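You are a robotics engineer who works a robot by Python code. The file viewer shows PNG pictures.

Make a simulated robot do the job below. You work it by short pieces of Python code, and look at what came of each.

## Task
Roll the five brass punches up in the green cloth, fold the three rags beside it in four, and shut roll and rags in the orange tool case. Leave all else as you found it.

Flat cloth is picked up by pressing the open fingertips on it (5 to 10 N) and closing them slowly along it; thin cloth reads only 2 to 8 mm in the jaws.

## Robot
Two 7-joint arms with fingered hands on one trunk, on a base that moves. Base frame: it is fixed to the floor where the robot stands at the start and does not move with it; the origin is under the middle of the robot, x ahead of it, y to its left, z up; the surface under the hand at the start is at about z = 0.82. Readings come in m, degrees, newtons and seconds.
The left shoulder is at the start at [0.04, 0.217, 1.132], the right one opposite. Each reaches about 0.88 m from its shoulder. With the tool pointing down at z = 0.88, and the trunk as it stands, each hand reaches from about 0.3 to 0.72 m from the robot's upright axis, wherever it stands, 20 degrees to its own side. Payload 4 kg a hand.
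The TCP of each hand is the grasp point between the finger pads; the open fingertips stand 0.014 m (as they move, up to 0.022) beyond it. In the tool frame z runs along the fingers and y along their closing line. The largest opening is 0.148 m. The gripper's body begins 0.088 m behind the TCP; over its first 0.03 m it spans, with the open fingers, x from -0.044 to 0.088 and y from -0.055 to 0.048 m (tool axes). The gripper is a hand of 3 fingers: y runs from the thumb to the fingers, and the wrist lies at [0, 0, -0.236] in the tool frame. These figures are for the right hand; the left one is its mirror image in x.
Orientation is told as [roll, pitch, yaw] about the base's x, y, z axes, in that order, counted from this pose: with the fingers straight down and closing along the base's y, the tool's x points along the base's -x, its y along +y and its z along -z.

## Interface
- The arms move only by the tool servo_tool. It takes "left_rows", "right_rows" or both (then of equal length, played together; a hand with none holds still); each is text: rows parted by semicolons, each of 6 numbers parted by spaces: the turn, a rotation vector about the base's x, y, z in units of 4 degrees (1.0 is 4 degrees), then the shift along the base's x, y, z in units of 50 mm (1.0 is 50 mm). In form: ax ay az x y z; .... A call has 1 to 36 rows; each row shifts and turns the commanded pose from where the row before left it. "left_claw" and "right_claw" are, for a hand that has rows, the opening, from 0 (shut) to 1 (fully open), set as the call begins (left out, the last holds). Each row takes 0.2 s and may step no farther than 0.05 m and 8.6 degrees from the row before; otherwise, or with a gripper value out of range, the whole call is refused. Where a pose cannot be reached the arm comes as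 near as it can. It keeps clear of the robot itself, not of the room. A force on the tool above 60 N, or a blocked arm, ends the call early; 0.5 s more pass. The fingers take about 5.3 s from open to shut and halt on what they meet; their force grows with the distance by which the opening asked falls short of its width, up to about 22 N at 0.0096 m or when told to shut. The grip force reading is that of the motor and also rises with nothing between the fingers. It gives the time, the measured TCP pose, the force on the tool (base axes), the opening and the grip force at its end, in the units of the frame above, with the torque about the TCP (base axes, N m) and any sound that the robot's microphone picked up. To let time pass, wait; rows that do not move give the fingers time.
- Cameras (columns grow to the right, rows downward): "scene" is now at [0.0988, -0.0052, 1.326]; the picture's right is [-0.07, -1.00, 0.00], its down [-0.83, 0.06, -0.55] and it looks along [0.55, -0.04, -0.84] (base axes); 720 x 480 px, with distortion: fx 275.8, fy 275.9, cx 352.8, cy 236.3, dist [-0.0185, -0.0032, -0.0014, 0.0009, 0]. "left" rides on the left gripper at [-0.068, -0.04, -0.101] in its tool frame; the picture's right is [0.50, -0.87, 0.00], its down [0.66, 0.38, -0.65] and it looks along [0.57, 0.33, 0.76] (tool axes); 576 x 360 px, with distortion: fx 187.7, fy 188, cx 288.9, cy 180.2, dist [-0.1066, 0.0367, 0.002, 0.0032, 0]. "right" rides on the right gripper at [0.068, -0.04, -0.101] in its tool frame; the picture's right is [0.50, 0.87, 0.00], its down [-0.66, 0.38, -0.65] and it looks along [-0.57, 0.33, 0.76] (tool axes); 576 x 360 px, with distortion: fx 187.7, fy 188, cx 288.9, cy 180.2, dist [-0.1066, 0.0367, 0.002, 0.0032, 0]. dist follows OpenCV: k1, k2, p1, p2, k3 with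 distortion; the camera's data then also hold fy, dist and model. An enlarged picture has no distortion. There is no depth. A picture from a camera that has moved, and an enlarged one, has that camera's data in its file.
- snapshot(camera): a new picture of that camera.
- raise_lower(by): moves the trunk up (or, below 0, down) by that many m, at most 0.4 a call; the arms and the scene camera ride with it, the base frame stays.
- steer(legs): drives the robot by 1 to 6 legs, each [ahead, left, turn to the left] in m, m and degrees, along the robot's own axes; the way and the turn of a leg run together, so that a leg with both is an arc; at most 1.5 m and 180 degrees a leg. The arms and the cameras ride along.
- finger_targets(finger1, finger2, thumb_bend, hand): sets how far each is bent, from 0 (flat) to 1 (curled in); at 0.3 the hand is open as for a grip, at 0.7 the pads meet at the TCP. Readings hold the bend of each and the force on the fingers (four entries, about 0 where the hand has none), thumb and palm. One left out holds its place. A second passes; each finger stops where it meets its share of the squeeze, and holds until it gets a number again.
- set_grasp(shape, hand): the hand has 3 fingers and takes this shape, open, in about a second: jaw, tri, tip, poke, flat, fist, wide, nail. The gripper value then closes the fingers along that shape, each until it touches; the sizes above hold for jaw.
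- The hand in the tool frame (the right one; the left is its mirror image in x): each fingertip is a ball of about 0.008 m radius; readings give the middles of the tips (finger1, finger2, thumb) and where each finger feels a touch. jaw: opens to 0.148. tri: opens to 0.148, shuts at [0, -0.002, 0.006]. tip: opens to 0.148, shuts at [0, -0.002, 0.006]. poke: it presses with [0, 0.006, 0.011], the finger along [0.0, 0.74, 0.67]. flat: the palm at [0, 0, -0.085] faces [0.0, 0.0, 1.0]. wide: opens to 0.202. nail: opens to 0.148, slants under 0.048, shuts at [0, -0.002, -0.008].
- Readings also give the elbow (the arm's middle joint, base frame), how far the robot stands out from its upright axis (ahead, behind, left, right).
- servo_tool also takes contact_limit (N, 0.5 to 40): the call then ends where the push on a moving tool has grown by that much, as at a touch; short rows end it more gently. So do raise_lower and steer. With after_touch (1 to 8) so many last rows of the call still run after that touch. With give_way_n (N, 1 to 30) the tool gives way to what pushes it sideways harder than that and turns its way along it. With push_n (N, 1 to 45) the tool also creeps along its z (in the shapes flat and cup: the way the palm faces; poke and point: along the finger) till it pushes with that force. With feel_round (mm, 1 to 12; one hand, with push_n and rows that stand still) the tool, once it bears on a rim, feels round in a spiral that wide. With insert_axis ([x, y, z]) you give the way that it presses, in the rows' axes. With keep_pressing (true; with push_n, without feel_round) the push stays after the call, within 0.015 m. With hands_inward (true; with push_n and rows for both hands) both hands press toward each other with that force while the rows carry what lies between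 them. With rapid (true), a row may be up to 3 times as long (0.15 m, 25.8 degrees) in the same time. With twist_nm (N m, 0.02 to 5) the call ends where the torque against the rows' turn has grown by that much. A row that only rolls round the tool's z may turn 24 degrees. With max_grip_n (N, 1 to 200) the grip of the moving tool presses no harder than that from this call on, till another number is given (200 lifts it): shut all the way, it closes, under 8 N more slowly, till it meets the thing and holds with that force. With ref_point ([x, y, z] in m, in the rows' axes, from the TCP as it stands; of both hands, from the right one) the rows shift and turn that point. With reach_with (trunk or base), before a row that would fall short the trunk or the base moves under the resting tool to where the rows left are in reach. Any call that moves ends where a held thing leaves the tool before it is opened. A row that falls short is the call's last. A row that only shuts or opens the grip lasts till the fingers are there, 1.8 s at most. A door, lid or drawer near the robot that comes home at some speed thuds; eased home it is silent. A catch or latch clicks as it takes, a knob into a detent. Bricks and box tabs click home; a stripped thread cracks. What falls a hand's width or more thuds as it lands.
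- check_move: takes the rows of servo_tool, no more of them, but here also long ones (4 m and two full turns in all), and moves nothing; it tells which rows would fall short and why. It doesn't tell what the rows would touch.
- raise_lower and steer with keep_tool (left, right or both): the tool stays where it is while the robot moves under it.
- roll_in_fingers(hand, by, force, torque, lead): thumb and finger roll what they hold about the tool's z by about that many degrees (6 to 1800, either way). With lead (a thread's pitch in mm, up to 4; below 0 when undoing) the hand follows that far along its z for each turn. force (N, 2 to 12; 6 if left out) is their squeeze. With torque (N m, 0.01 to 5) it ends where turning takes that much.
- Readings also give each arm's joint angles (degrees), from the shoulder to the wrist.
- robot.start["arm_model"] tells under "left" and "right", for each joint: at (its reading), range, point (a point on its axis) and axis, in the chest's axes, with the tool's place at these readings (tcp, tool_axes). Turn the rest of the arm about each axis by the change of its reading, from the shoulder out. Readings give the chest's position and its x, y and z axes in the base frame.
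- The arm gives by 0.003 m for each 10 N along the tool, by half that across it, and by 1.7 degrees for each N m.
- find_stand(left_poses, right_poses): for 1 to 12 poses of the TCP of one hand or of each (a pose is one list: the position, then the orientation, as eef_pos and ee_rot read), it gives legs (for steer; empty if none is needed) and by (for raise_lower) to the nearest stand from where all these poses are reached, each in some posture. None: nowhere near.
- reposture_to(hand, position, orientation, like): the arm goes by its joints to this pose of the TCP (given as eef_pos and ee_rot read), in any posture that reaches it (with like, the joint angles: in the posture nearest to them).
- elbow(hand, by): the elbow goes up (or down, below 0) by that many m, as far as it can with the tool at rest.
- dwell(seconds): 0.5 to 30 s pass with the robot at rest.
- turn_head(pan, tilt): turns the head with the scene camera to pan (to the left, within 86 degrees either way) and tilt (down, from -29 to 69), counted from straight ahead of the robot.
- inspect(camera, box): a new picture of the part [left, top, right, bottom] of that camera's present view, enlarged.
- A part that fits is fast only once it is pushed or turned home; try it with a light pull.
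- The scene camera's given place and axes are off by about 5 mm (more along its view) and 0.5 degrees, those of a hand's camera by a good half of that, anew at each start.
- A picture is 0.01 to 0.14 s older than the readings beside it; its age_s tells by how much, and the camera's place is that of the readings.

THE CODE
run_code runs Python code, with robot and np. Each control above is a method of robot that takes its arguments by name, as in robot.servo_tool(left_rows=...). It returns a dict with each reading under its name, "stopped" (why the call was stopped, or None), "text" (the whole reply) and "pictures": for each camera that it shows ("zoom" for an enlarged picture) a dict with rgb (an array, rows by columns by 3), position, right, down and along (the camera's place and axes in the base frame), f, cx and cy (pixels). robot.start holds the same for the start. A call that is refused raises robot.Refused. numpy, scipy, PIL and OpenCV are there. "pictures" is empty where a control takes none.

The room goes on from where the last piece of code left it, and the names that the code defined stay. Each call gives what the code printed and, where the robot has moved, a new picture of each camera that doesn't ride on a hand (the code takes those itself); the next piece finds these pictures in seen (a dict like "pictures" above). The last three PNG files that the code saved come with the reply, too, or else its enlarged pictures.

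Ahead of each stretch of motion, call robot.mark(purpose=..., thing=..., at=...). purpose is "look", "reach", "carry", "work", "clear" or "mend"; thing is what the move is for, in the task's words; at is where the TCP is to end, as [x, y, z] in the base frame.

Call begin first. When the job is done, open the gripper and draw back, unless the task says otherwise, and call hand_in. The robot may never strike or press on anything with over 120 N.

Request:
begin()

```text
The code runs in /workdir/runs/start0.
time_s: 0.0
left_eef_pos: [0.5434, 0.2126, 1.0088]
left_ee_rot: [0.0, 0.1, 0.1]
left_wrist_force: [0.0, 0.0, 0.0]
left_wrist_torque: [0.0, 0.0, 0.0]
left_finger_gap: 0.1479
left_grasp_force: 0.0
left_shape: jaw
left_bend: [0.3, 0.3, 0.3]
left_finger forces: [0.1, 0.1, 0.1, 0.0, 0.0, 0.0]
left_fingertips: [[-0.0714, 0.0411, 0.0057], [0.0704, 0.0411, 0.0067], [0.0002, -0.0825, 0.0057]]
left_joint angles: [105.2, 36.3, -93.5, 87.1, -118.1, 118.2, -78.8]
left_elbow: [0.342, 0.409, 1.212]
right_eef_pos: [0.4751, -0.2525, 0.9628]
right_ee_rot: [0.1, 0.1, -0.1]
right_wrist_force: [0.0, 0.0, 0.0]
right_wrist_torque: [0.0, 0.0, 0.0]
right_finger_gap: 0.1479
right_grasp_force: 0.0
right_shape: jaw
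right_bend: [0.3, 0.3, 0.3]
right_finger forces: [0.0, 0.0, 0.0, 0.0, 0.1, 0.1]
right_fingertips: [[0.0707, 0.0411, 0.0054], [-0.0712, 0.041, 0.0055], [0.0, -0.0809, 0.0058]]
right_joint angles: [92.7, 48.6, -80.6, 106.9, -128.8, 124.8, 105.2]
right_elbow: [0.303, -0.471, 1.149]
trunk travel left (down, up): [-0.302, 0.204]
robot x, y, heading: [-0.0008, 0.0025, -0.1]
stands out: [0.64, 0.28, 0.48, 0.54]
chest position: [0.0054, -0.0003, 1.1308]
chest axes: [[1.0, 0.0, -0.0048], [0.0, 1.0, 0.0003], [0.0048, -0.0003, 1.0]]
head pan, tilt: [-3.8, 56.4]
at 0 s; pictures: scene
```

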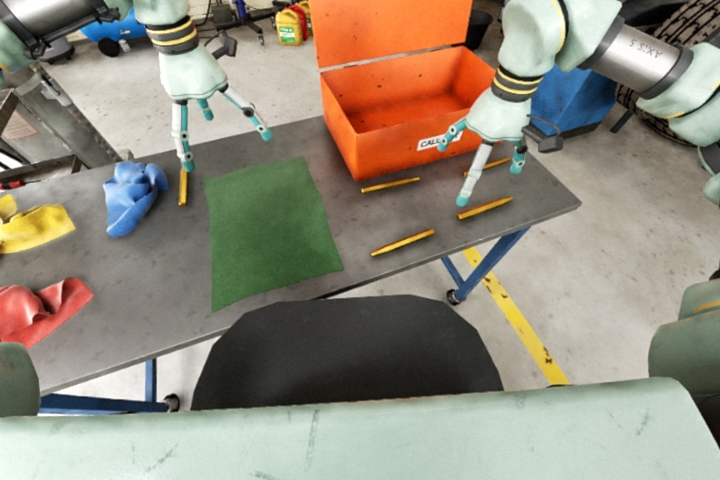

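```python
import numpy as np, json
from PIL import Image
print(robot.start.keys())
for k,v in robot.start.items():
    if k not in ('pictures','text'): print(k, v)
p=robot.start['pictures']['scene']
print({k:v for k,v in p.items() if k!='rgb'})
r=robot.snapshot(camera='left'); Image.fromarray(r['pictures']['left']['rgb']).resize((1152,720),Image.LANCZOS).save('l.png')
print({k:v for k,v in r['pictures']['left'].items() if k!='rgb'})
r=robot.snapshot(camera='right'); Image.fromarray(r['pictures']['right']['rgb']).resize((1152,720),Image.LANCZOS).save('r.png')
Image.fromarray(p['rgb']).resize((1440,960),Image.LANCZOS).save('s.png')
```

```text
dict_keys(['stopped', 'text', 'time_s', 'left_eef_pos', 'left_ee_rot', 'left_wrist_force', 'left_wrist_torque', 'left_finger_gap', 'left_grasp_force', 'left_shape', 'left_bend', 'left_finger forces', 'left_fingertips', 'left_joint angles', 'left_elbow', 'right_eef_pos', 'right_ee_rot', 'right_wrist_force', 'right_wrist_torque', 'right_finger_gap', 'right_grasp_force', 'right_shape', 'right_bend', 'right_finger forces', 'right_fingertips', 'right_joint angles', 'right_elbow', 'trunk travel left (down, up)', 'robot x, y, heading', 'stands out', 'chest position', 'chest axes', 'head pan, tilt', 'pictures', 'arm_model'])
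stopped None
time_s 0.0
left_eef_pos [0.5434, 0.2126, 1.0088]
left_ee_rot [0.0, 0.1, 0.1]
left_wrist_force [0.0, 0.0, 0.0]
left_wrist_torque [0.0, 0.0, 0.0]
left_finger_gap 0.1479
left_grasp_force 0.0
left_shape jaw
left_bend [0.3, 0.3, 0.3]
left_finger forces [0.1, 0.1, 0.1, 0.0, 0.0, 0.0]
left_fingertips [[-0.0714, 0.0411, 0.0057], [0.0704, 0.0411, 0.0067], [0.0002, -0.0825, 0.0057]]
left_joint angles [105.2, 36.3, -93.5, 87.1, -118.1, 118.2, -78.8]
left_elbow [0.342, 0.409, 1.212]
right_eef_pos [0.4751, -0.2525, 0.9628]
right_ee_rot [0.1, 0.1, -0.1]
right_wrist_force [0.0, 0.0, 0.0]
right_wrist_torque [0.0, 0.0, 0.0]
right_finger_gap 0.1479
right_grasp_force 0.0
right_shape jaw
right_bend [0.3, 0.3, 0.3]
right_finger forces [0.0, 0.0, 0.0, 0.0, 0.1, 0.1]
right_fingertips [[0.0707, 0.0411, 0.0054], [-0.0712, 0.041, 0.0055], [0.0, -0.0809, 0.0058]]
right_joint angles [92.7, 48.6, -80.6, 106.9, -128.8, 124.8, 105.2]
right_elbow [0.303, -0.471, 1.149]
trunk travel left (down, up) [-0.302, 0.204]
robot x, y, heading [-0.0008, 0.0025, -0.1]
stands out [0.64, 0.28, 0.48, 0.54]
chest position [0.0054, -0.0003, 1.1308]
chest axes [[1.0, 0.0, -0.0048], [0.0, 1.0, 0.0003], [0.0048, -0.0003, 1.0]]
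head pan, tilt [-3.8, 56.4]
arm_model {'left': {'at': [105.21, 36.33, -93.48, 87.08, -118.08, 118.23, -78.84], 'range': [[-66.0, 170.0], [-23.0, 147.0], [-147.0, 147.0], [2.0, 144.0], [-164.0, 164.0], [-164.0, 164.0], [-172.0, 172.0]], 'point': [[0.0346, 0.1467, 0.001], [0.0346, 0.2169, 0.0009], [0.1197, 0.2818, 0.0245], [0.3358, 0.4091, 0.0824], [0.4137, 0.3594, 0.0986], [0.5318, 0.2134, 0.1194], [0.5322, 0.2134, 0.0644]], 'axis': [[0.0, -1.0, 0.0003], [-0.267, 0.0003, 0.9637], [-0.7764, -0.5925, -0.2149], [0.2319, 0.0486, -0.9715], [-0.6249, 0.7729, -0.1105], [0.1625, 0.8502, 0.5008], [-0.0085, 0.0009, 1.0]], 'slides': [False, False, False, False, False, False, False], 'tcp': [0.5338, 0.2132, -0.1162], 'tool_axes': [[-1.0, -0.001, -0.0085], [-0.0009, 1.0, -0.0009], [0.0085, -0.0009, -1.0]]}, 'right': {'at': [92.66, 48.55, -80.58, 106.88, -128.79, 124.82, 105.24], 'range': [[-66.0, 170.0], [-23.0, 147.0], [-147.0, 147.0], [2.0, 144.0], [-164.0, 164.0], [-164.0, 164.0], [-172.0, 172.0]], 'point': [[0.0346, -0.1461, 0.001], [0.0346, -0.2162, 0.0011], [0.107, -0.2984, 0.0048], [0.298, -0.4704, 0.0196], [0.3684, -0.4113, 0.0385], [0.4641, -0.2522, 0.073], [0.4646, -0.2521, 0.018]], 'axis': [[0.0, -1.0, 0.0003], [0.0512, -0.0003, -0.9987], [0.6611, -0.7495, 0.0341], [-0.1731, -0.1081, 0.979], [0.5066, 0.8426, 0.1826], [-0.2228, 0.8362, -0.5012], [0.0077, 0.0009, -1.0]], 'slides': [False, False, False, False, False, False, False], 'tcp': [0.4659, -0.252, -0.1626], 'tool_axes': [[-1.0, 0.0012, -0.0077], [0.0012, 1.0, 0.0009], [0.0077, 0.0009, -1.0]]}}
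{'position': array([ 0.0988, -0.0052,  1.326 ]), 'right': array([-0.0669, -0.9978,  0.    ]), 'down': array([-0.8333,  0.0558, -0.55  ]), 'along': array([ 0.5488, -0.0368, -0.8352]), 'f': 275.8, 'cx': 352.8, 'cy': 236.3, 'fy': 275.9, 'dist': array([-0.0185, -0.0032, -0.0014,  0.0009,  0.    ]), 'model': 'radial', 'age_s': 0.031}
{'position': array([0.6124, 0.1735, 1.1102]), 'right': array([-4.988e-01, -8.667e-01,  1.000e-04]), 'down': array([-0.6557,  0.3774,  0.6541]), 'along': array([-0.5669,  0.3262, -0.7565]), 'f': 187.7, 'cx': 288.9, 'cy': 180.2, 'fy': 188.0, 'dist': array([-0.1066,  0.0367,  0.002 ,  0.0032,  0.    ]), 'model': 'radial', 'age_s': 0.023}
at 0 s; pictures: l.png, r.png, s.png
```

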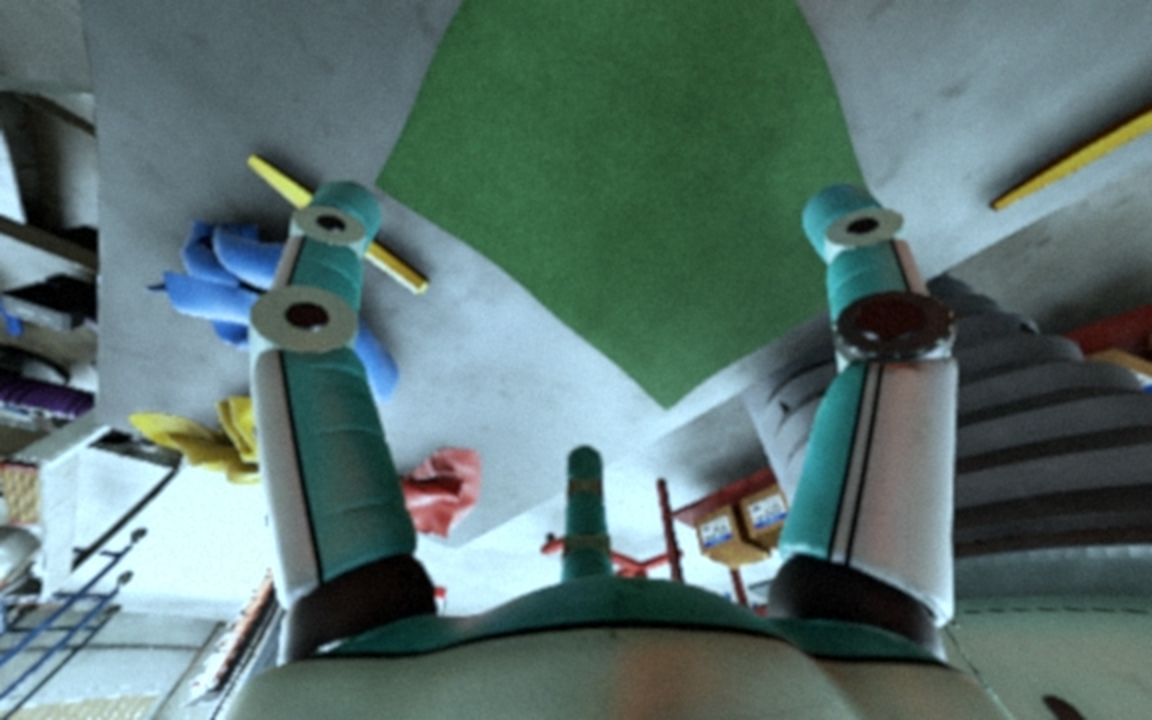

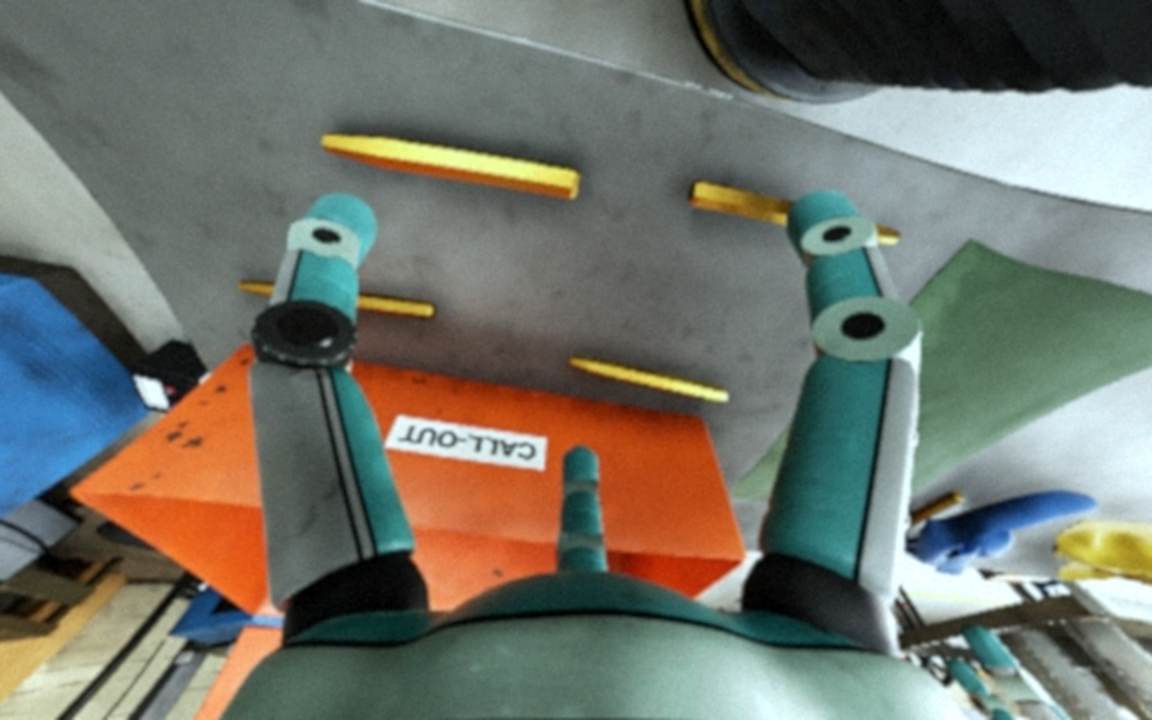

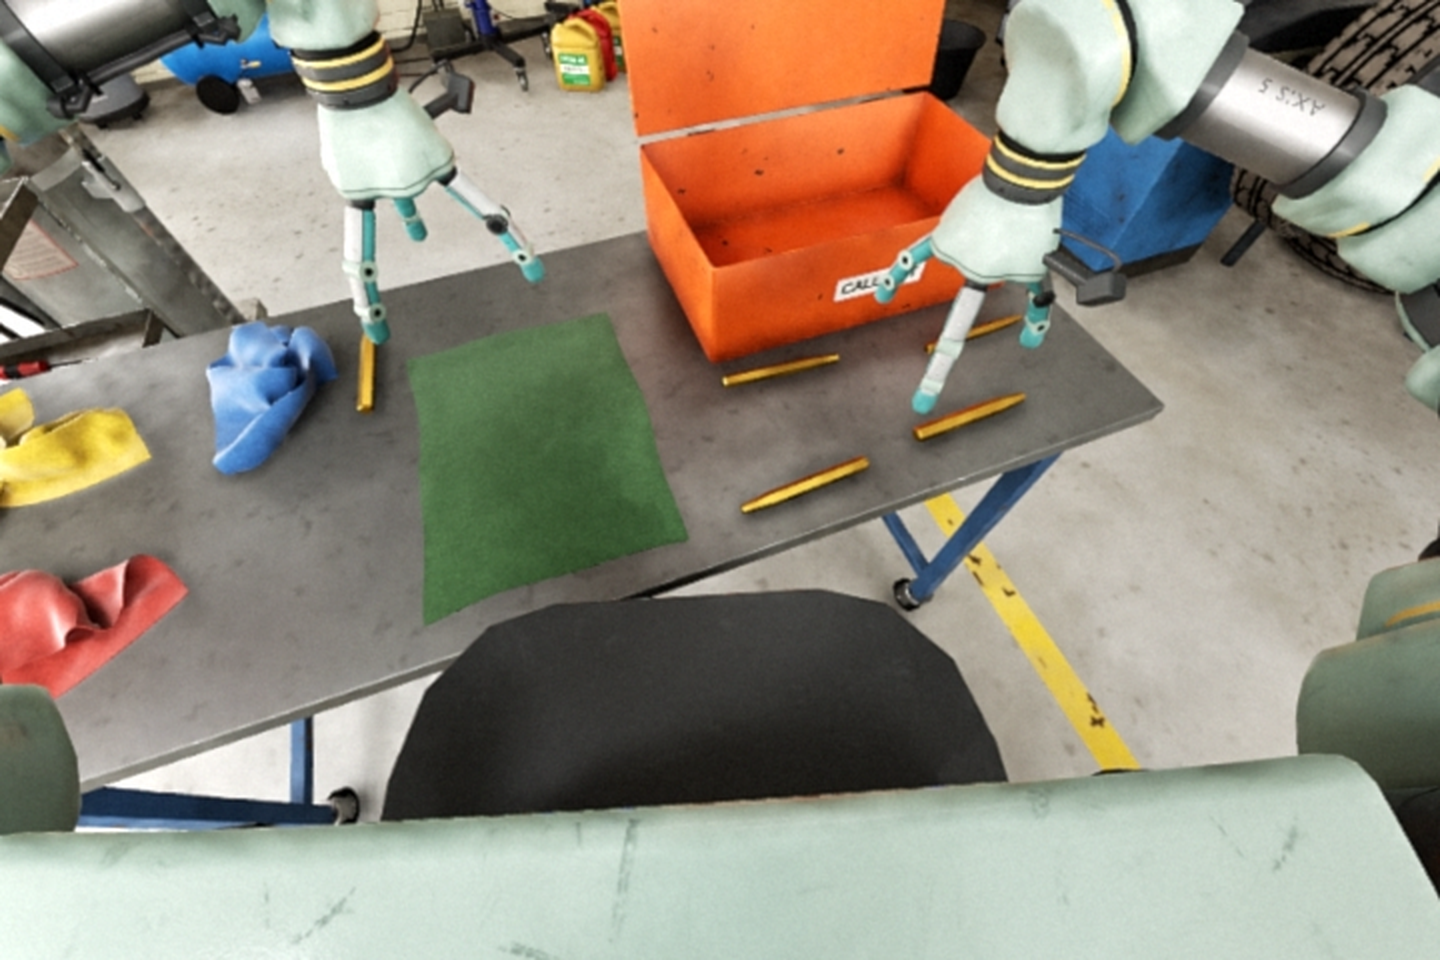

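```python
import cv2
from PIL import ImageDraw
from scipy.spatial.transform import Rotation as Rot
np.set_printoptions(precision=4, suppress=True, linewidth=160)
def camK(p):
    K=np.array([[p['f'],0,p['cx']],[0,p.get('fy',p['f']),p['cy']],[0,0,1.]])
    d=p.get('dist',None)
    d=np.zeros(5) if d is None else np.array(d,float)
    Rm=np.array([p['right'],p['down'],p['along']],float)
    return K,d,Rm,np.array(p['position'],float)
def ray(p,u,v):
    K,d,Rm,t=camK(p)
    n=cv2.undistortPointsIter(np.array([[[u,v]]],float),K,d,None,None,(3,100,1e-9))[0,0]
    w=Rm.T@np.array([n[0],n[1],1.]); return t,w/np.linalg.norm(w)
def p2w(p,u,v,z=0.82):
    t,w=ray(p,u,v); return t+w*(z-t[2])/w[2]
def w2p(p,P):
    K,d,Rm,t=camK(p)
    P=np.atleast_2d(np.array(P,float))
    c=(P-t)@Rm.T
    zc=np.maximum(c[:,2],1e-6)
    x=c[:,0]/zc;y=c[:,1]/zc
    r2=x*x+y*y
    f=1+d[0]*r2+d[1]*r2**2+d[4]*r2**3
    xd=x*f+2*d[2]*x*y+d[3]*(r2+2*x*x); yd=y*f+d[2]*(r2+2*y*y)+2*d[3]*x*y
    o=np.stack([K[0,0]*xd+K[0,2],K[1,1]*yd+K[1,2]],1)
    o[(c[:,2]<=0.01)|(r2>4.5)]=-1e4
    return o
def tri(obs):
    A=np.zeros((3,3));b=np.zeros(3)
    for p,u,v in obs:
        t,w=ray(p,u,v); M=np.eye(3)-np.outer(w,w); A+=M;b+=M@t
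    X=np.linalg.solve(A,b)
    res=[np.linalg.norm(np.cross(X-ray(p,u,v)[0],ray(p,u,v)[1])) for p,u,v in obs]
    return X,res
def ortho(p,x0,x1,y0,y1,z=0.82,s=1000,fn=None,grid=0.05,marks=None):
    # picture: up = +x, left = +y
    H=int((x1-x0)*s);W=int((y1-y0)*s)
    xs=x1-(np.arange(H)+.5)/s; ys=y1-(np.arange(W)+.5)/s
    X,Y=np.meshgrid(xs,ys,indexing='ij')
    uv=w2p(p,np.stack([X.ravel(),Y.ravel(),np.full(X.size,z)],1)).reshape(H,W,2).astype(np.float32)
    im=cv2.remap(p['rgb'],uv[...,0],uv[...,1],cv2.INTER_CUBIC)
    I=Image.fromarray(im); D=ImageDraw.Draw(I,'RGBA')
    if grid:
        for x in np.arange(np.ceil(x0/grid)*grid,x1,grid):
            r=(x1-x)*s; D.line([(0,r),(W,r)],fill=(255,255,255,60)); D.text((2,r-11),'%.2f'%x,fill=(255,255,0,255))
        for y in np.arange(np.ceil(y0/grid)*grid,y1,grid):
            c=(y1-y)*s; D.line([(c,0),(c,H)],fill=(255,255,255,60)); D.text((c+2,2),'%.2f'%y,fill=(0,255,255,255))
    if marks is not None:
        for m in marks:
            r=(x1-m[0])*s;c=(y1-m[1])*s; D.ellipse([c-3,r-3,c+3,r+3],outline=(255,0,255,255))
    if fn: I.save(fn)
    return I
S0=robot.start['pictures']['scene']
L0=robot.snapshot(camera='left')['pictures']['left']; R0=robot.snapshot(camera='right')['pictures']['right']
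ortho(S0,0.05,0.95,-0.65,0.85,fn='o.png')
print(R0['position'],R0['along'])
# triangulate for table height
def ss(u,v): return (S0,u/2-.25,v/2-.25)
def ll(u,v): return (L0,u/2-.25,v/2-.25)
def rr(u,v): return (R0,u/2-.25,v/2-.25)
print(tri([ss(407,361),ll(376,184)]))
print(tri([ss(425,625),ll(668,408)]))
print(tri([ss(688,540),rr(970,240)]))
print(tri([ss(1025,398),rr(322,142)]))
print(tri([ss(715,362),rr(708,418)]))
print(tri([ss(716,268),rr(745,560)]))
```

```text
[ 0.4071 -0.2917  1.0642] [ 0.5654  0.3279 -0.7568]
(array([0.6245, 0.3411, 0.8231]), [np.float64(0.00040551982114390517), np.float64(0.0004055198211437289)])
(array([0.2792, 0.2461, 0.8187]), [np.float64(0.001031436437446387), np.float64(0.0010314364374463141)])
(array([ 0.3515, -0.0034,  0.8207]), [np.float64(0.0006335024013537766), np.float64(0.0006335024013537532)])
(array([ 0.5054, -0.4042,  0.8347]), [np.float64(0.0056782697888520944), np.float64(0.0056782697888520355)])
(array([ 0.5817, -0.0489,  0.8344]), [np.float64(0.001871301358894056), np.float64(0.0018713013588939394)])
(array([ 0.5898, -0.0483,  0.9626]), [np.float64(0.001953780115265849), np.float64(0.0019537801152657666)])
at 0 s; pictures: o.png
```

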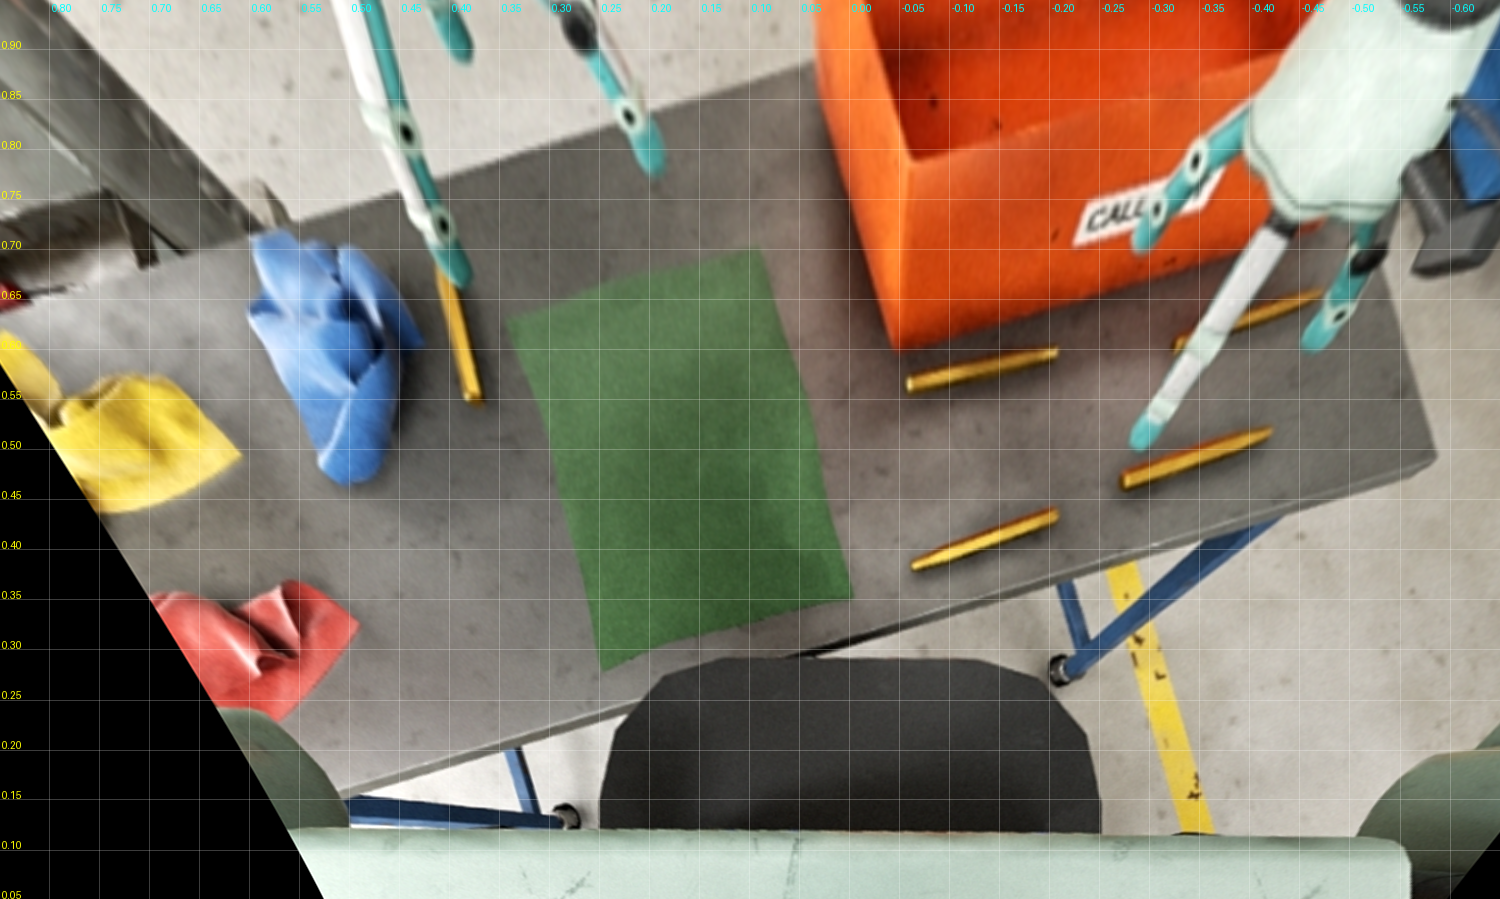

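```python
def sv(p,fn,k=2): 
    Image.fromarray(p['rgb']).resize((p['rgb'].shape[1]*k,p['rgb'].shape[0]*k),Image.LANCZOS).save(fn)
robot.mark(purpose='look',thing='the three rags and the tool case',at=[0.5434,0.2126,1.0088])
r=robot.turn_head(pan=-8,tilt=25)
print(r['text']); S1=robot.snapshot(camera='scene')['pictures']['scene']; sv(S1,'s1.png')
r=robot.turn_head(pan=45,tilt=48)
S2=robot.snapshot(camera='scene')['pictures']['scene']; sv(S2,'s2.png')
ortho(S2,-0.1,0.9,0.0,1.4,fn='o.png')
```

```text
time_s: 1.4
left_eef_pos: [0.5437, 0.2124, 1.0085]
left_ee_rot: [0.0, 0.1, 0.1]
left_wrist_force: [0.1, 0.5, 0.1]
left_wrist_torque: [-0.08, 0.02, -0.01]
left_finger_gap: 0.1479
left_grasp_force: 0.0
left_shape: jaw
left_bend: [0.3, 0.3, 0.3]
left_finger forces: [0.0, 0.0, 0.1, 0.0, 0.0, 0.0]
left_fingertips: [[-0.0714, 0.0411, 0.0057], [0.0704, 0.0411, 0.0067], [0.0002, -0.0825, 0.0057]]
left_joint angles: [105.2, 36.2, -93.5, 86.9, -118.1, 118.2, -78.9]
left_elbow: [0.342, 0.408, 1.212]
right_eef_pos: [0.4753, -0.2528, 0.9624]
right_ee_rot: [0.1, 0.2, -0.1]
right_wrist_force: [0.0, -0.1, -0.1]
right_wrist_torque: [0.02, 0.0, -0.01]
right_finger_gap: 0.1479
right_grasp_force: 0.0
right_shape: jaw
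right_bend: [0.3, 0.3, 0.3]
right_finger forces: [0.0, 0.0, 0.0, 0.1, 0.1, 0.0]
right_fingertips: [[0.0707, 0.0411, 0.0054], [-0.0712, 0.041, 0.0055], [0.0, -0.0809, 0.0058]]
right_joint angles: [92.6, 48.6, -80.6, 106.8, -128.8, 124.8, 105.2]
right_elbow: [0.303, -0.471, 1.149]
trunk travel left (down, up): [-0.302, 0.204]
robot x, y, heading: [-0.0008, 0.0025, -0.1]
stands out: [0.64, 0.28, 0.48, 0.54]
chest position: [0.0054, -0.0003, 1.1308]
chest axes: [[1.0, 0.0, -0.0048], [0.0, 1.0, 0.0003], [0.0048, -0.0003, 1.0]]
head pan, tilt: [-8.0, 25.0]
at 3 s; pictures: scene, s1.png, s2.png, o.png
```

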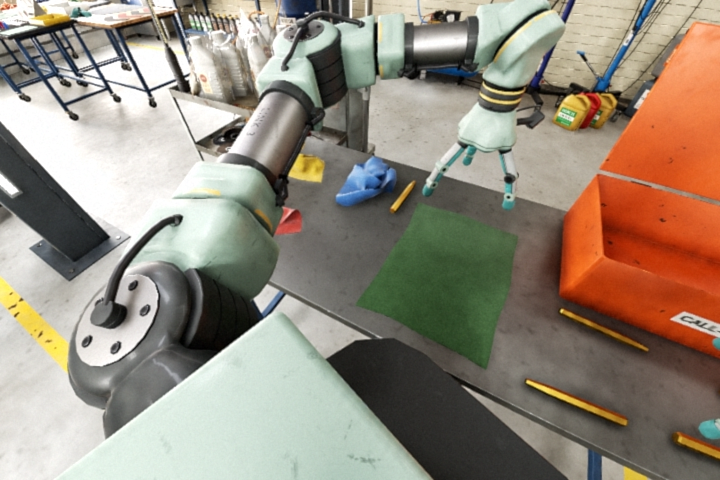

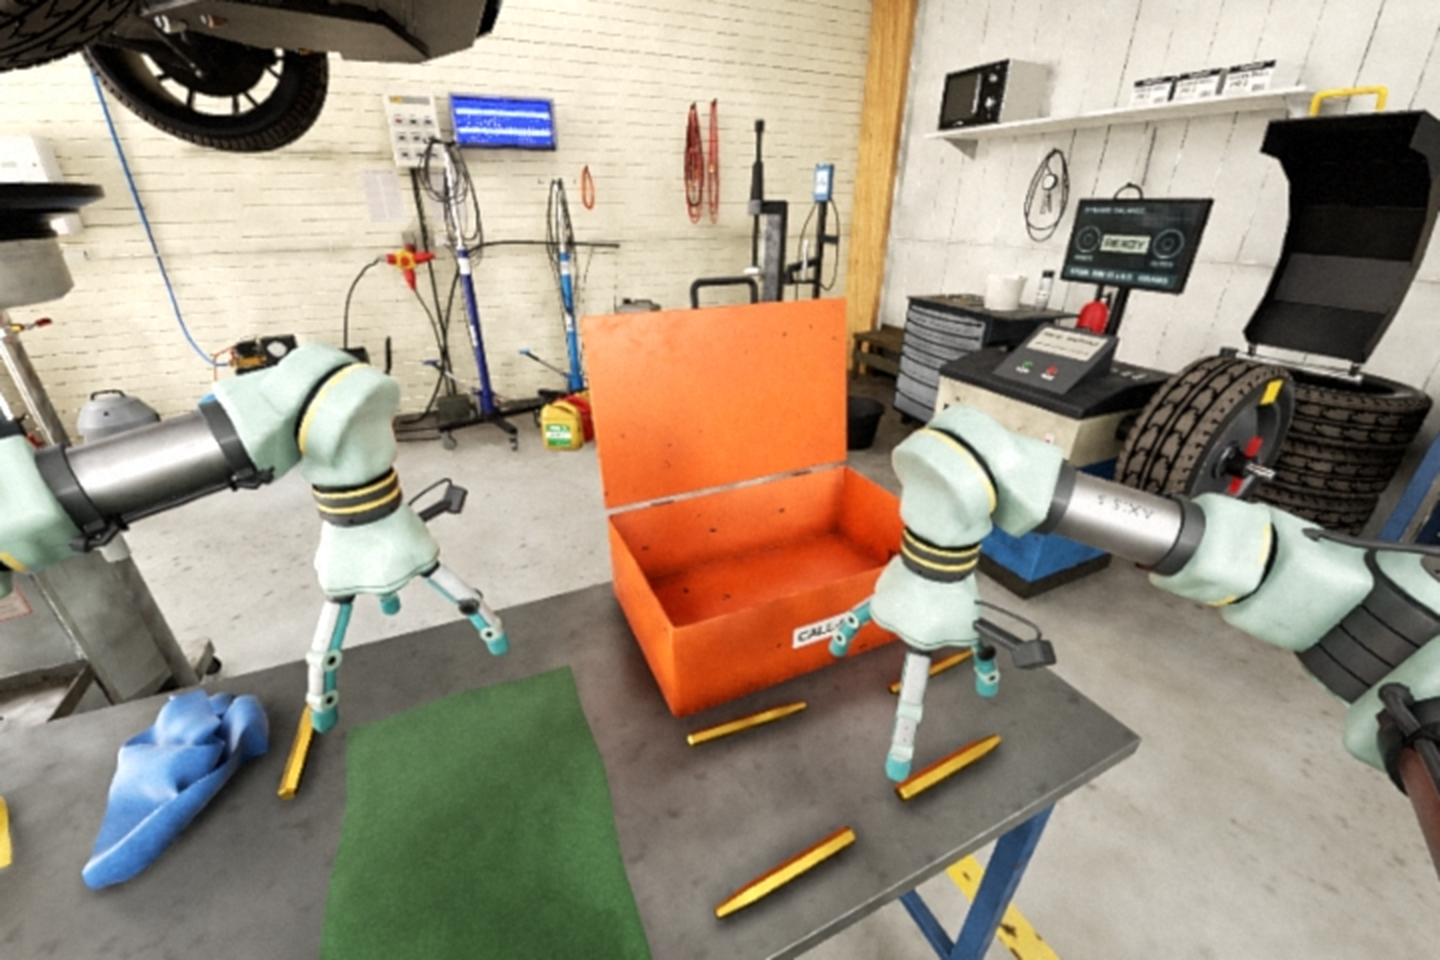

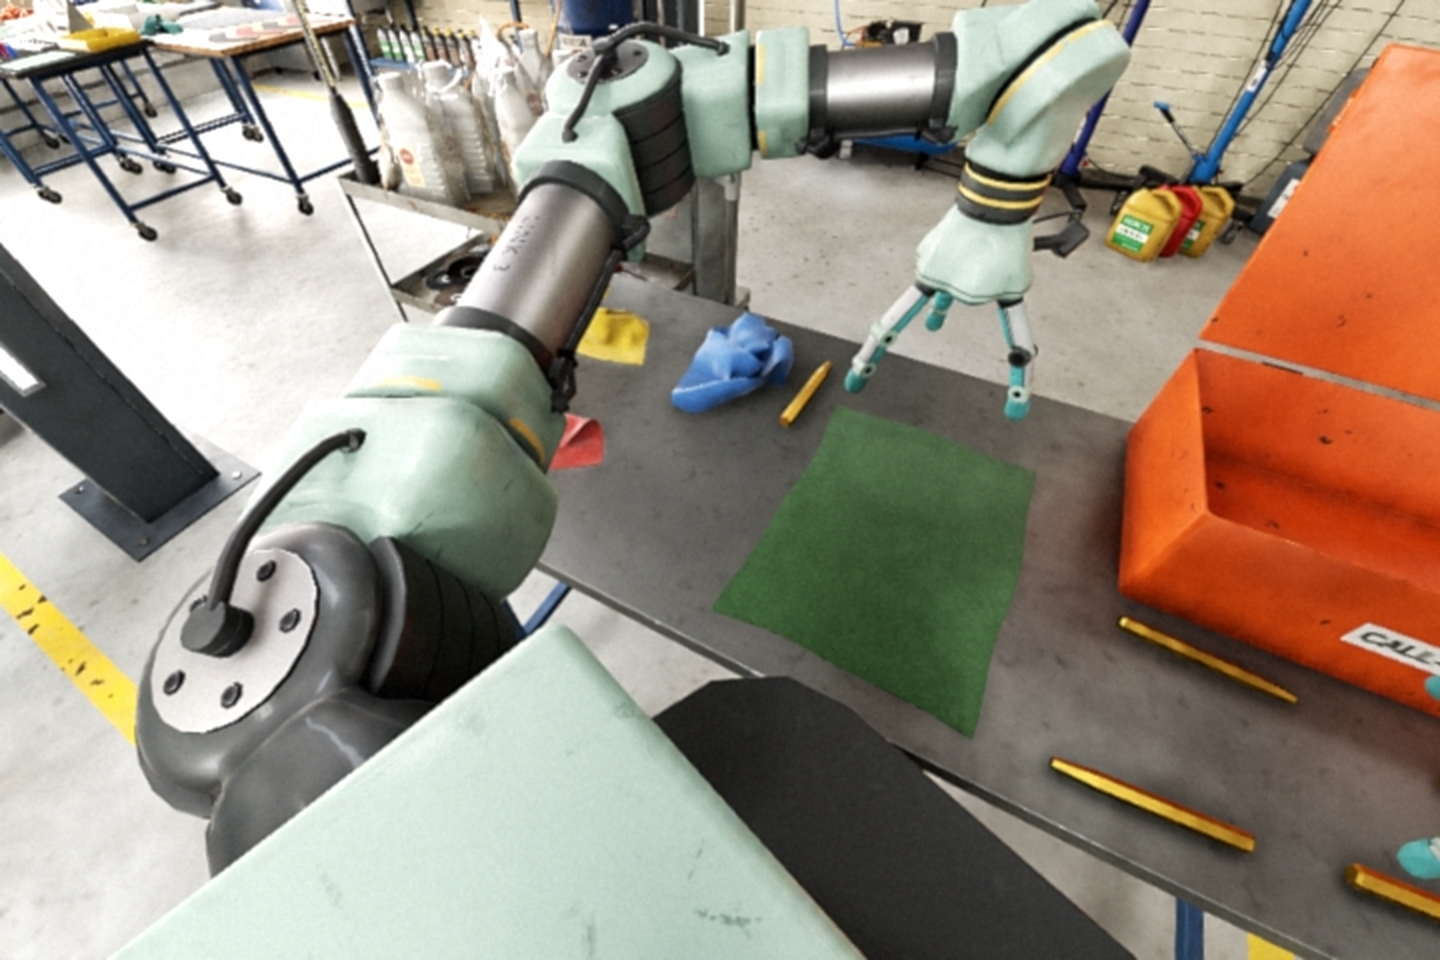

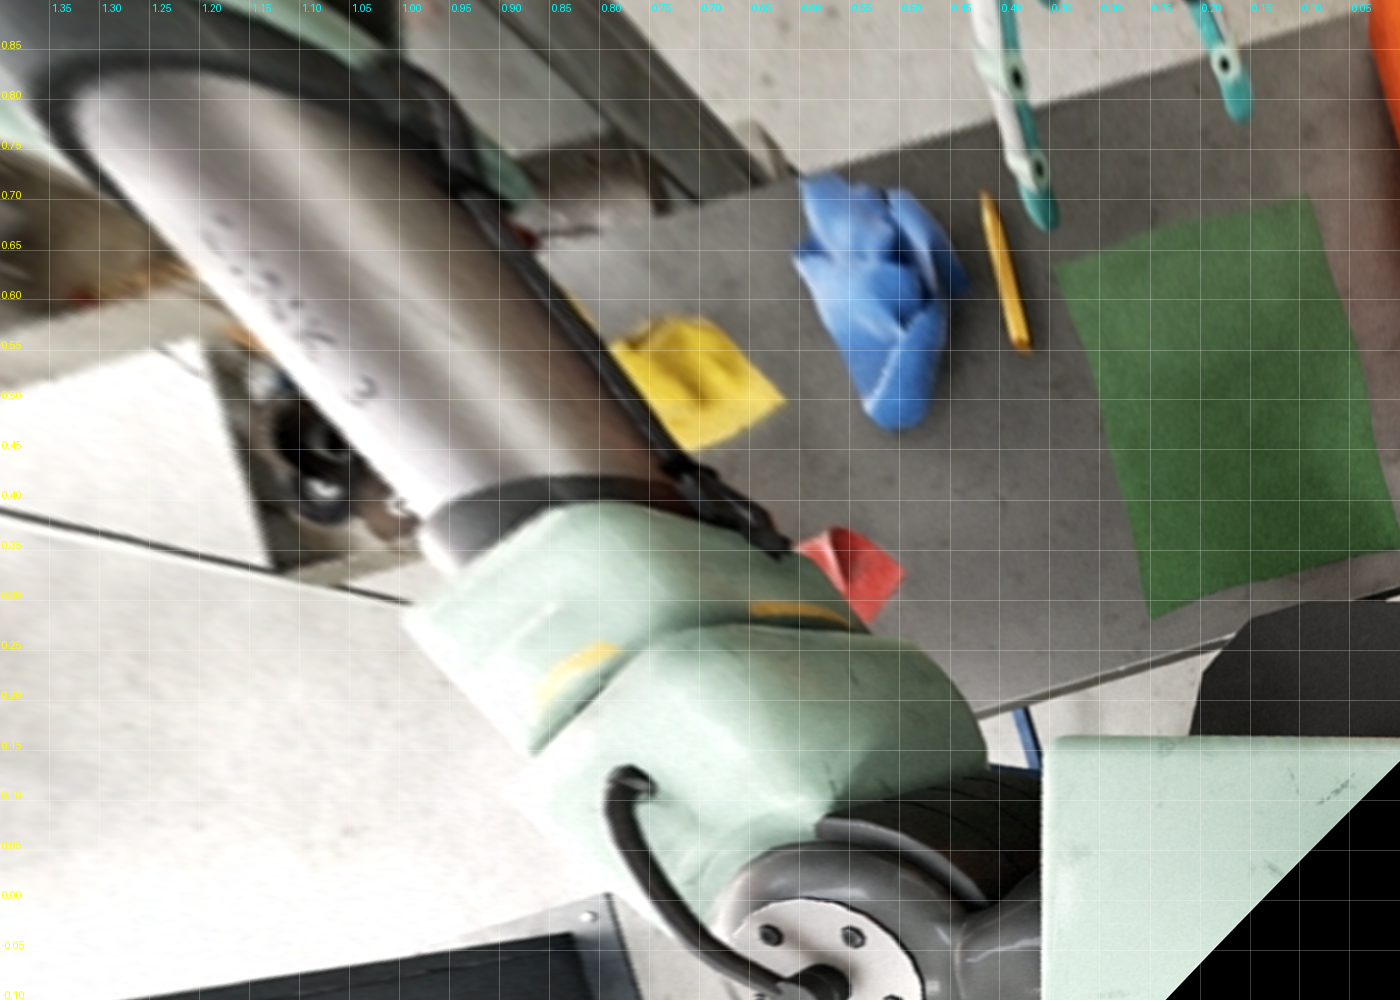

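```python
import time
TH=np.radians(16.8)
A_=np.array([np.cos(TH),np.sin(TH),0]);L_=np.array([-np.sin(TH),np.cos(TH),0]);Z_=np.array([0,0,1.])
RT=np.stack([A_,L_,Z_],1)  # table->base
def T(P): return np.array(P,float)@RT
def B(P): return np.array(P,float)@RT.T
def orthoT(p,a0,a1,l0,l1,z=0.82,s=1000,fn=None,grid=0.05,marks=None,gain=1.0):
    H=int(round((a1-a0)*s));W=int(round((l1-l0)*s))
    xs=a1-(np.arange(H)+.5)/s; ys=l1-(np.arange(W)+.5)/s
    X,Y=np.meshgrid(xs,ys,indexing='ij')
    uv=w2p(p,B(np.stack([X.ravel(),Y.ravel(),np.full(X.size,z)],1))).reshape(H,W,2).astype(np.float32)
    im=cv2.remap(p['rgb'],uv[...,0],uv[...,1],cv2.INTER_CUBIC)
    if gain!=1: im=(255*(im/255.)**(1/gain)).astype(np.uint8)
    I=Image.fromarray(im); D=ImageDraw.Draw(I,'RGBA')
    if grid:
        for x in np.arange(np.ceil(a0/grid-1e-6)*grid,a1,grid):
            r=(a1-x)*s; D.line([(0,r),(W,r)],fill=(255,255,255,55)); D.text((2,r-11),'%.2f'%x,fill=(255,255,0,255))
        for y in np.arange(np.ceil(l0/grid-1e-6)*grid,l1,grid):
            c=(l1-y)*s; D.line([(c,0),(c,H)],fill=(255,255,255,55)); D.text((c+2,2),'%.2f'%y,fill=(0,255,255,255))
    if marks is not None:
        for m in marks:
            r=(a1-m[0])*s;c=(l1-m[1])*s; D.ellipse([c-4,r-4,c+4,r+4],outline=(255,0,255,255),width=2)
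    if fn: I.save(fn)
    return I
orthoT(S0,0.25,0.9,-0.75,0.0,s=1600,z=0.826,fn='o1.png')
orthoT(R0,0.25,0.9,-0.75,0.0,s=1600,z=0.826,fn='o2.png')
def h(u,v): return u/2-.25,v/2-.25
def on_a(p,u,v,a):
    t,w=ray(p,u,v); t=T(t);w=T(w); return t+w*(a-t[0])/w[0]
def on_l(p,u,v,l):
    t,w=ray(p,u,v); t=T(t);w=T(w); return t+w*(l-t[1])/w[1]
c=T(p2w(S1,*h(677,718)));print('case FL bottom',c, T(p2w(S0,*h(715,362))))
top=on_a(S1,*h(673,629),c[0]);print('FL top',top,on_a(S0,*h(716,268),c[0]))
for nm,uv in dict(BLtop=(609,516),BRtop=(846,467)).items(): print(nm,T(p2w(S1,*h(*uv),z=top[2])))
print('S0',T(p2w(S0,*h(640,146),z=top[2])),T(p2w(S0,*h(928,92),z=top[2])))
print('lid TL',on_l(S1,*h(584,318),c[1]),on_l(S2,*h(1388,44),c[1]))
print('lid BL',on_l(S1,*h(607,509),c[1]))
print('FR top',on_a(R0,*h(72,492),c[0]),'FR bottom',T(p2w(R0,*h(250,345))), T(p2w(R0,*h(708,418))),on_a(R0,*h(745,560),c[0]))
z=robot.inspect(camera='right',box=[140,40,320,130])['pictures']['zoom']; Image.fromarray(z['rgb']).save('z.png')
```

```text
case FL bottom [ 0.5585 -0.2153  0.82  ] [ 0.5585 -0.2208  0.82  ]
FL top [ 0.5585 -0.2141  0.9591] [ 0.5585 -0.2199  0.9588]
BLtop [ 0.8322 -0.2189  0.9591]
BRtop [ 0.8265 -0.6558  0.9591]
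S0 [ 0.8326 -0.2186  0.9591] [ 0.8376 -0.6663  0.9591]
lid TL [ 0.8629 -0.2153  1.2468] [ 0.8766 -0.2153  1.2477]
lid BL [ 0.8257 -0.2153  0.9752]
FR top [ 0.5585 -0.6417  0.9578] FR bottom [ 0.5578 -0.6376  0.82  ] [ 0.5548 -0.2045  0.82  ] [ 0.5585 -0.2097  0.9573]
at 3 s; pictures: o1.png, o2.png, z.png
```

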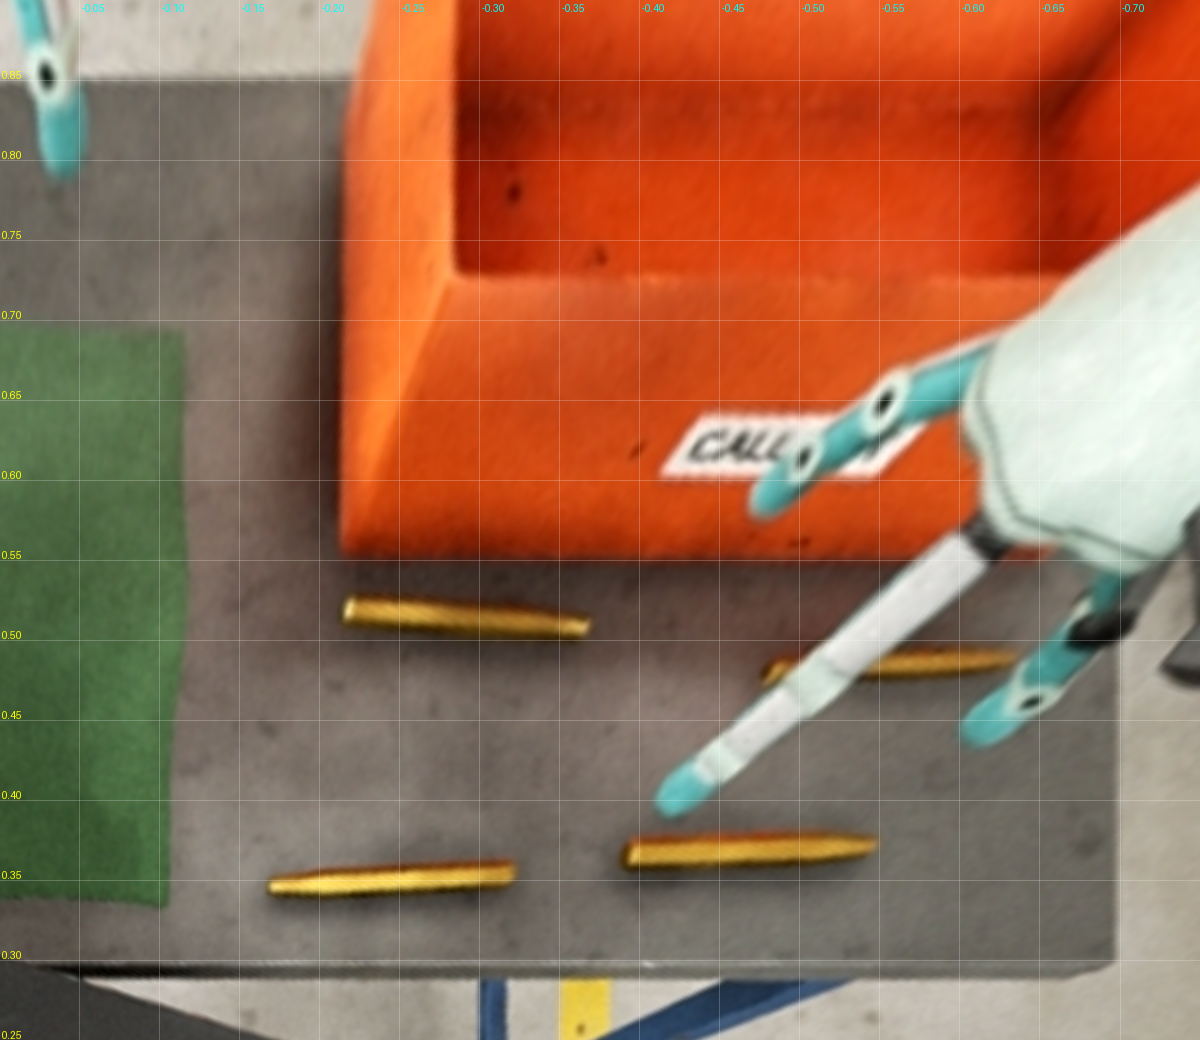

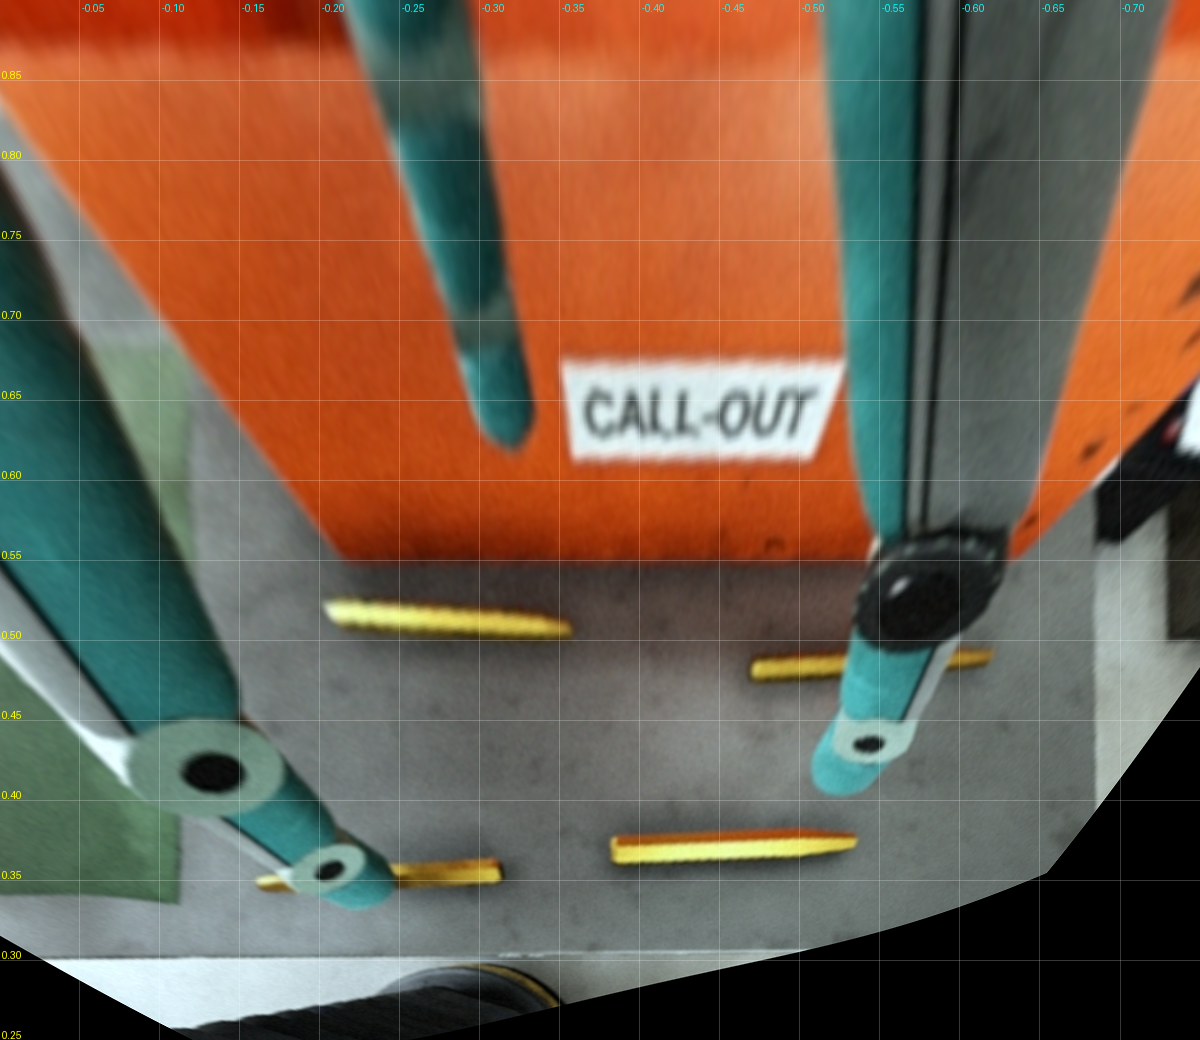

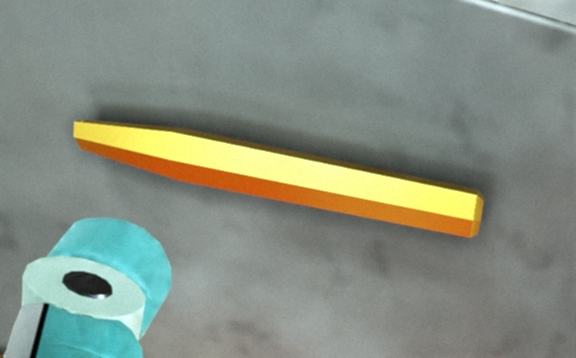

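```python
R00=np.diag([-1.,1,-1])
def rpy2R(r): return Rot.from_euler('xyz',r,degrees=True).as_matrix()@R00
def R2rpy(R): return Rot.from_matrix(R@R00.T).as_euler('xyz',degrees=True)
def ori(yaw=90,fa=0,fl=0):
    # table frame; yaw about z; fa: fingers point ahead (+a) by deg; fl: fingers point left (+l) by deg. returns R in table frame
    Rz=Rot.from_euler('z',yaw,degrees=True).as_matrix()
    tilt=Rot.from_rotvec(np.radians([fl,-fa,0])).as_matrix()
    return tilt@Rz@R00
def pose6(P,R): return [float(x) for x in list(B(P))+list(R2rpy(RT@R))]
print(ori(90,20,0)[:,2],ori(90,0,20)[:,2],ori(90)[:,1])
z=robot.inspect(camera='left',box=[336,100,576,330])['pictures']['zoom']; Image.fromarray(z['rgb']).resize((z['rgb'].shape[1]*2,z['rgb'].shape[0]*2)).save('z.png')
I=Image.fromarray(L0['rgb']).resize((1152,720),Image.LANCZOS);D=ImageDraw.Draw(I)
# outline of the dark body from the head camera, placed at several heights
outl=[(385,800),(400,760),(425,692),(490,625),(555,603),(820,590),(888,603),(955,660),(1003,770)]
for zz,col in [(0.85,'red'),(0.95,'yellow'),(1.05,'cyan')]:
    P=np.array([p2w(S0,*h(*q),z=zz) for q in outl]); print(zz,P[:,:2].round(3).tolist())
    uv=w2p(L0,P)*2; D.line([tuple(q) for q in uv if q[0]>-1000],fill=col,width=2)
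I.save('l.png')
for nm,P,R in [('P3',(0.485,-0.545,0.83),ori(90)),('P2',(0.514,-0.28,0.83),ori(90,8)),('P4',(0.352,-0.245,0.83),ori(90)),('P5',(0.37,-0.455,0.83),ori(90))]:
    print(nm,robot.find_stand(right_poses=[pose6(P,R)])['text'][:300])
print('P1',robot.find_stand(left_poses=[pose6((0.715,0.205,0.83),ori(0))])['text'][:300])
```

```text
[ 0.342   0.     -0.9397] [ 0.      0.342  -0.9397] [-1.  0.  0.]
0.85 [[0.133, 0.235], [0.161, 0.23], [0.211, 0.22], [0.265, 0.174], [0.281, 0.118], [0.278, -0.121], [0.261, -0.18], [0.208, -0.224], [0.123, -0.236]]
0.95 [[0.126, 0.184], [0.148, 0.18], [0.187, 0.173], [0.23, 0.136], [0.243, 0.093], [0.24, -0.097], [0.227, -0.143], [0.185, -0.178], [0.118, -0.187]]
1.05 [[0.119, 0.134], [0.135, 0.131], [0.164, 0.125], [0.195, 0.099], [0.205, 0.067], [0.203, -0.072], [0.193, -0.106], [0.162, -0.132], [0.113, -0.139]]
P3 legs: [[0.075, -0.075, 0.0]]
by: 0.0
P2 legs: []
by: 0.0
P4 legs: []
by: 0.0
P5 legs: []
by: 0.0
P1 legs: [[0.075, 0.075, 0.0]]
by: -0.1
at 3 s; pictures: scene, z.png, l.png
```

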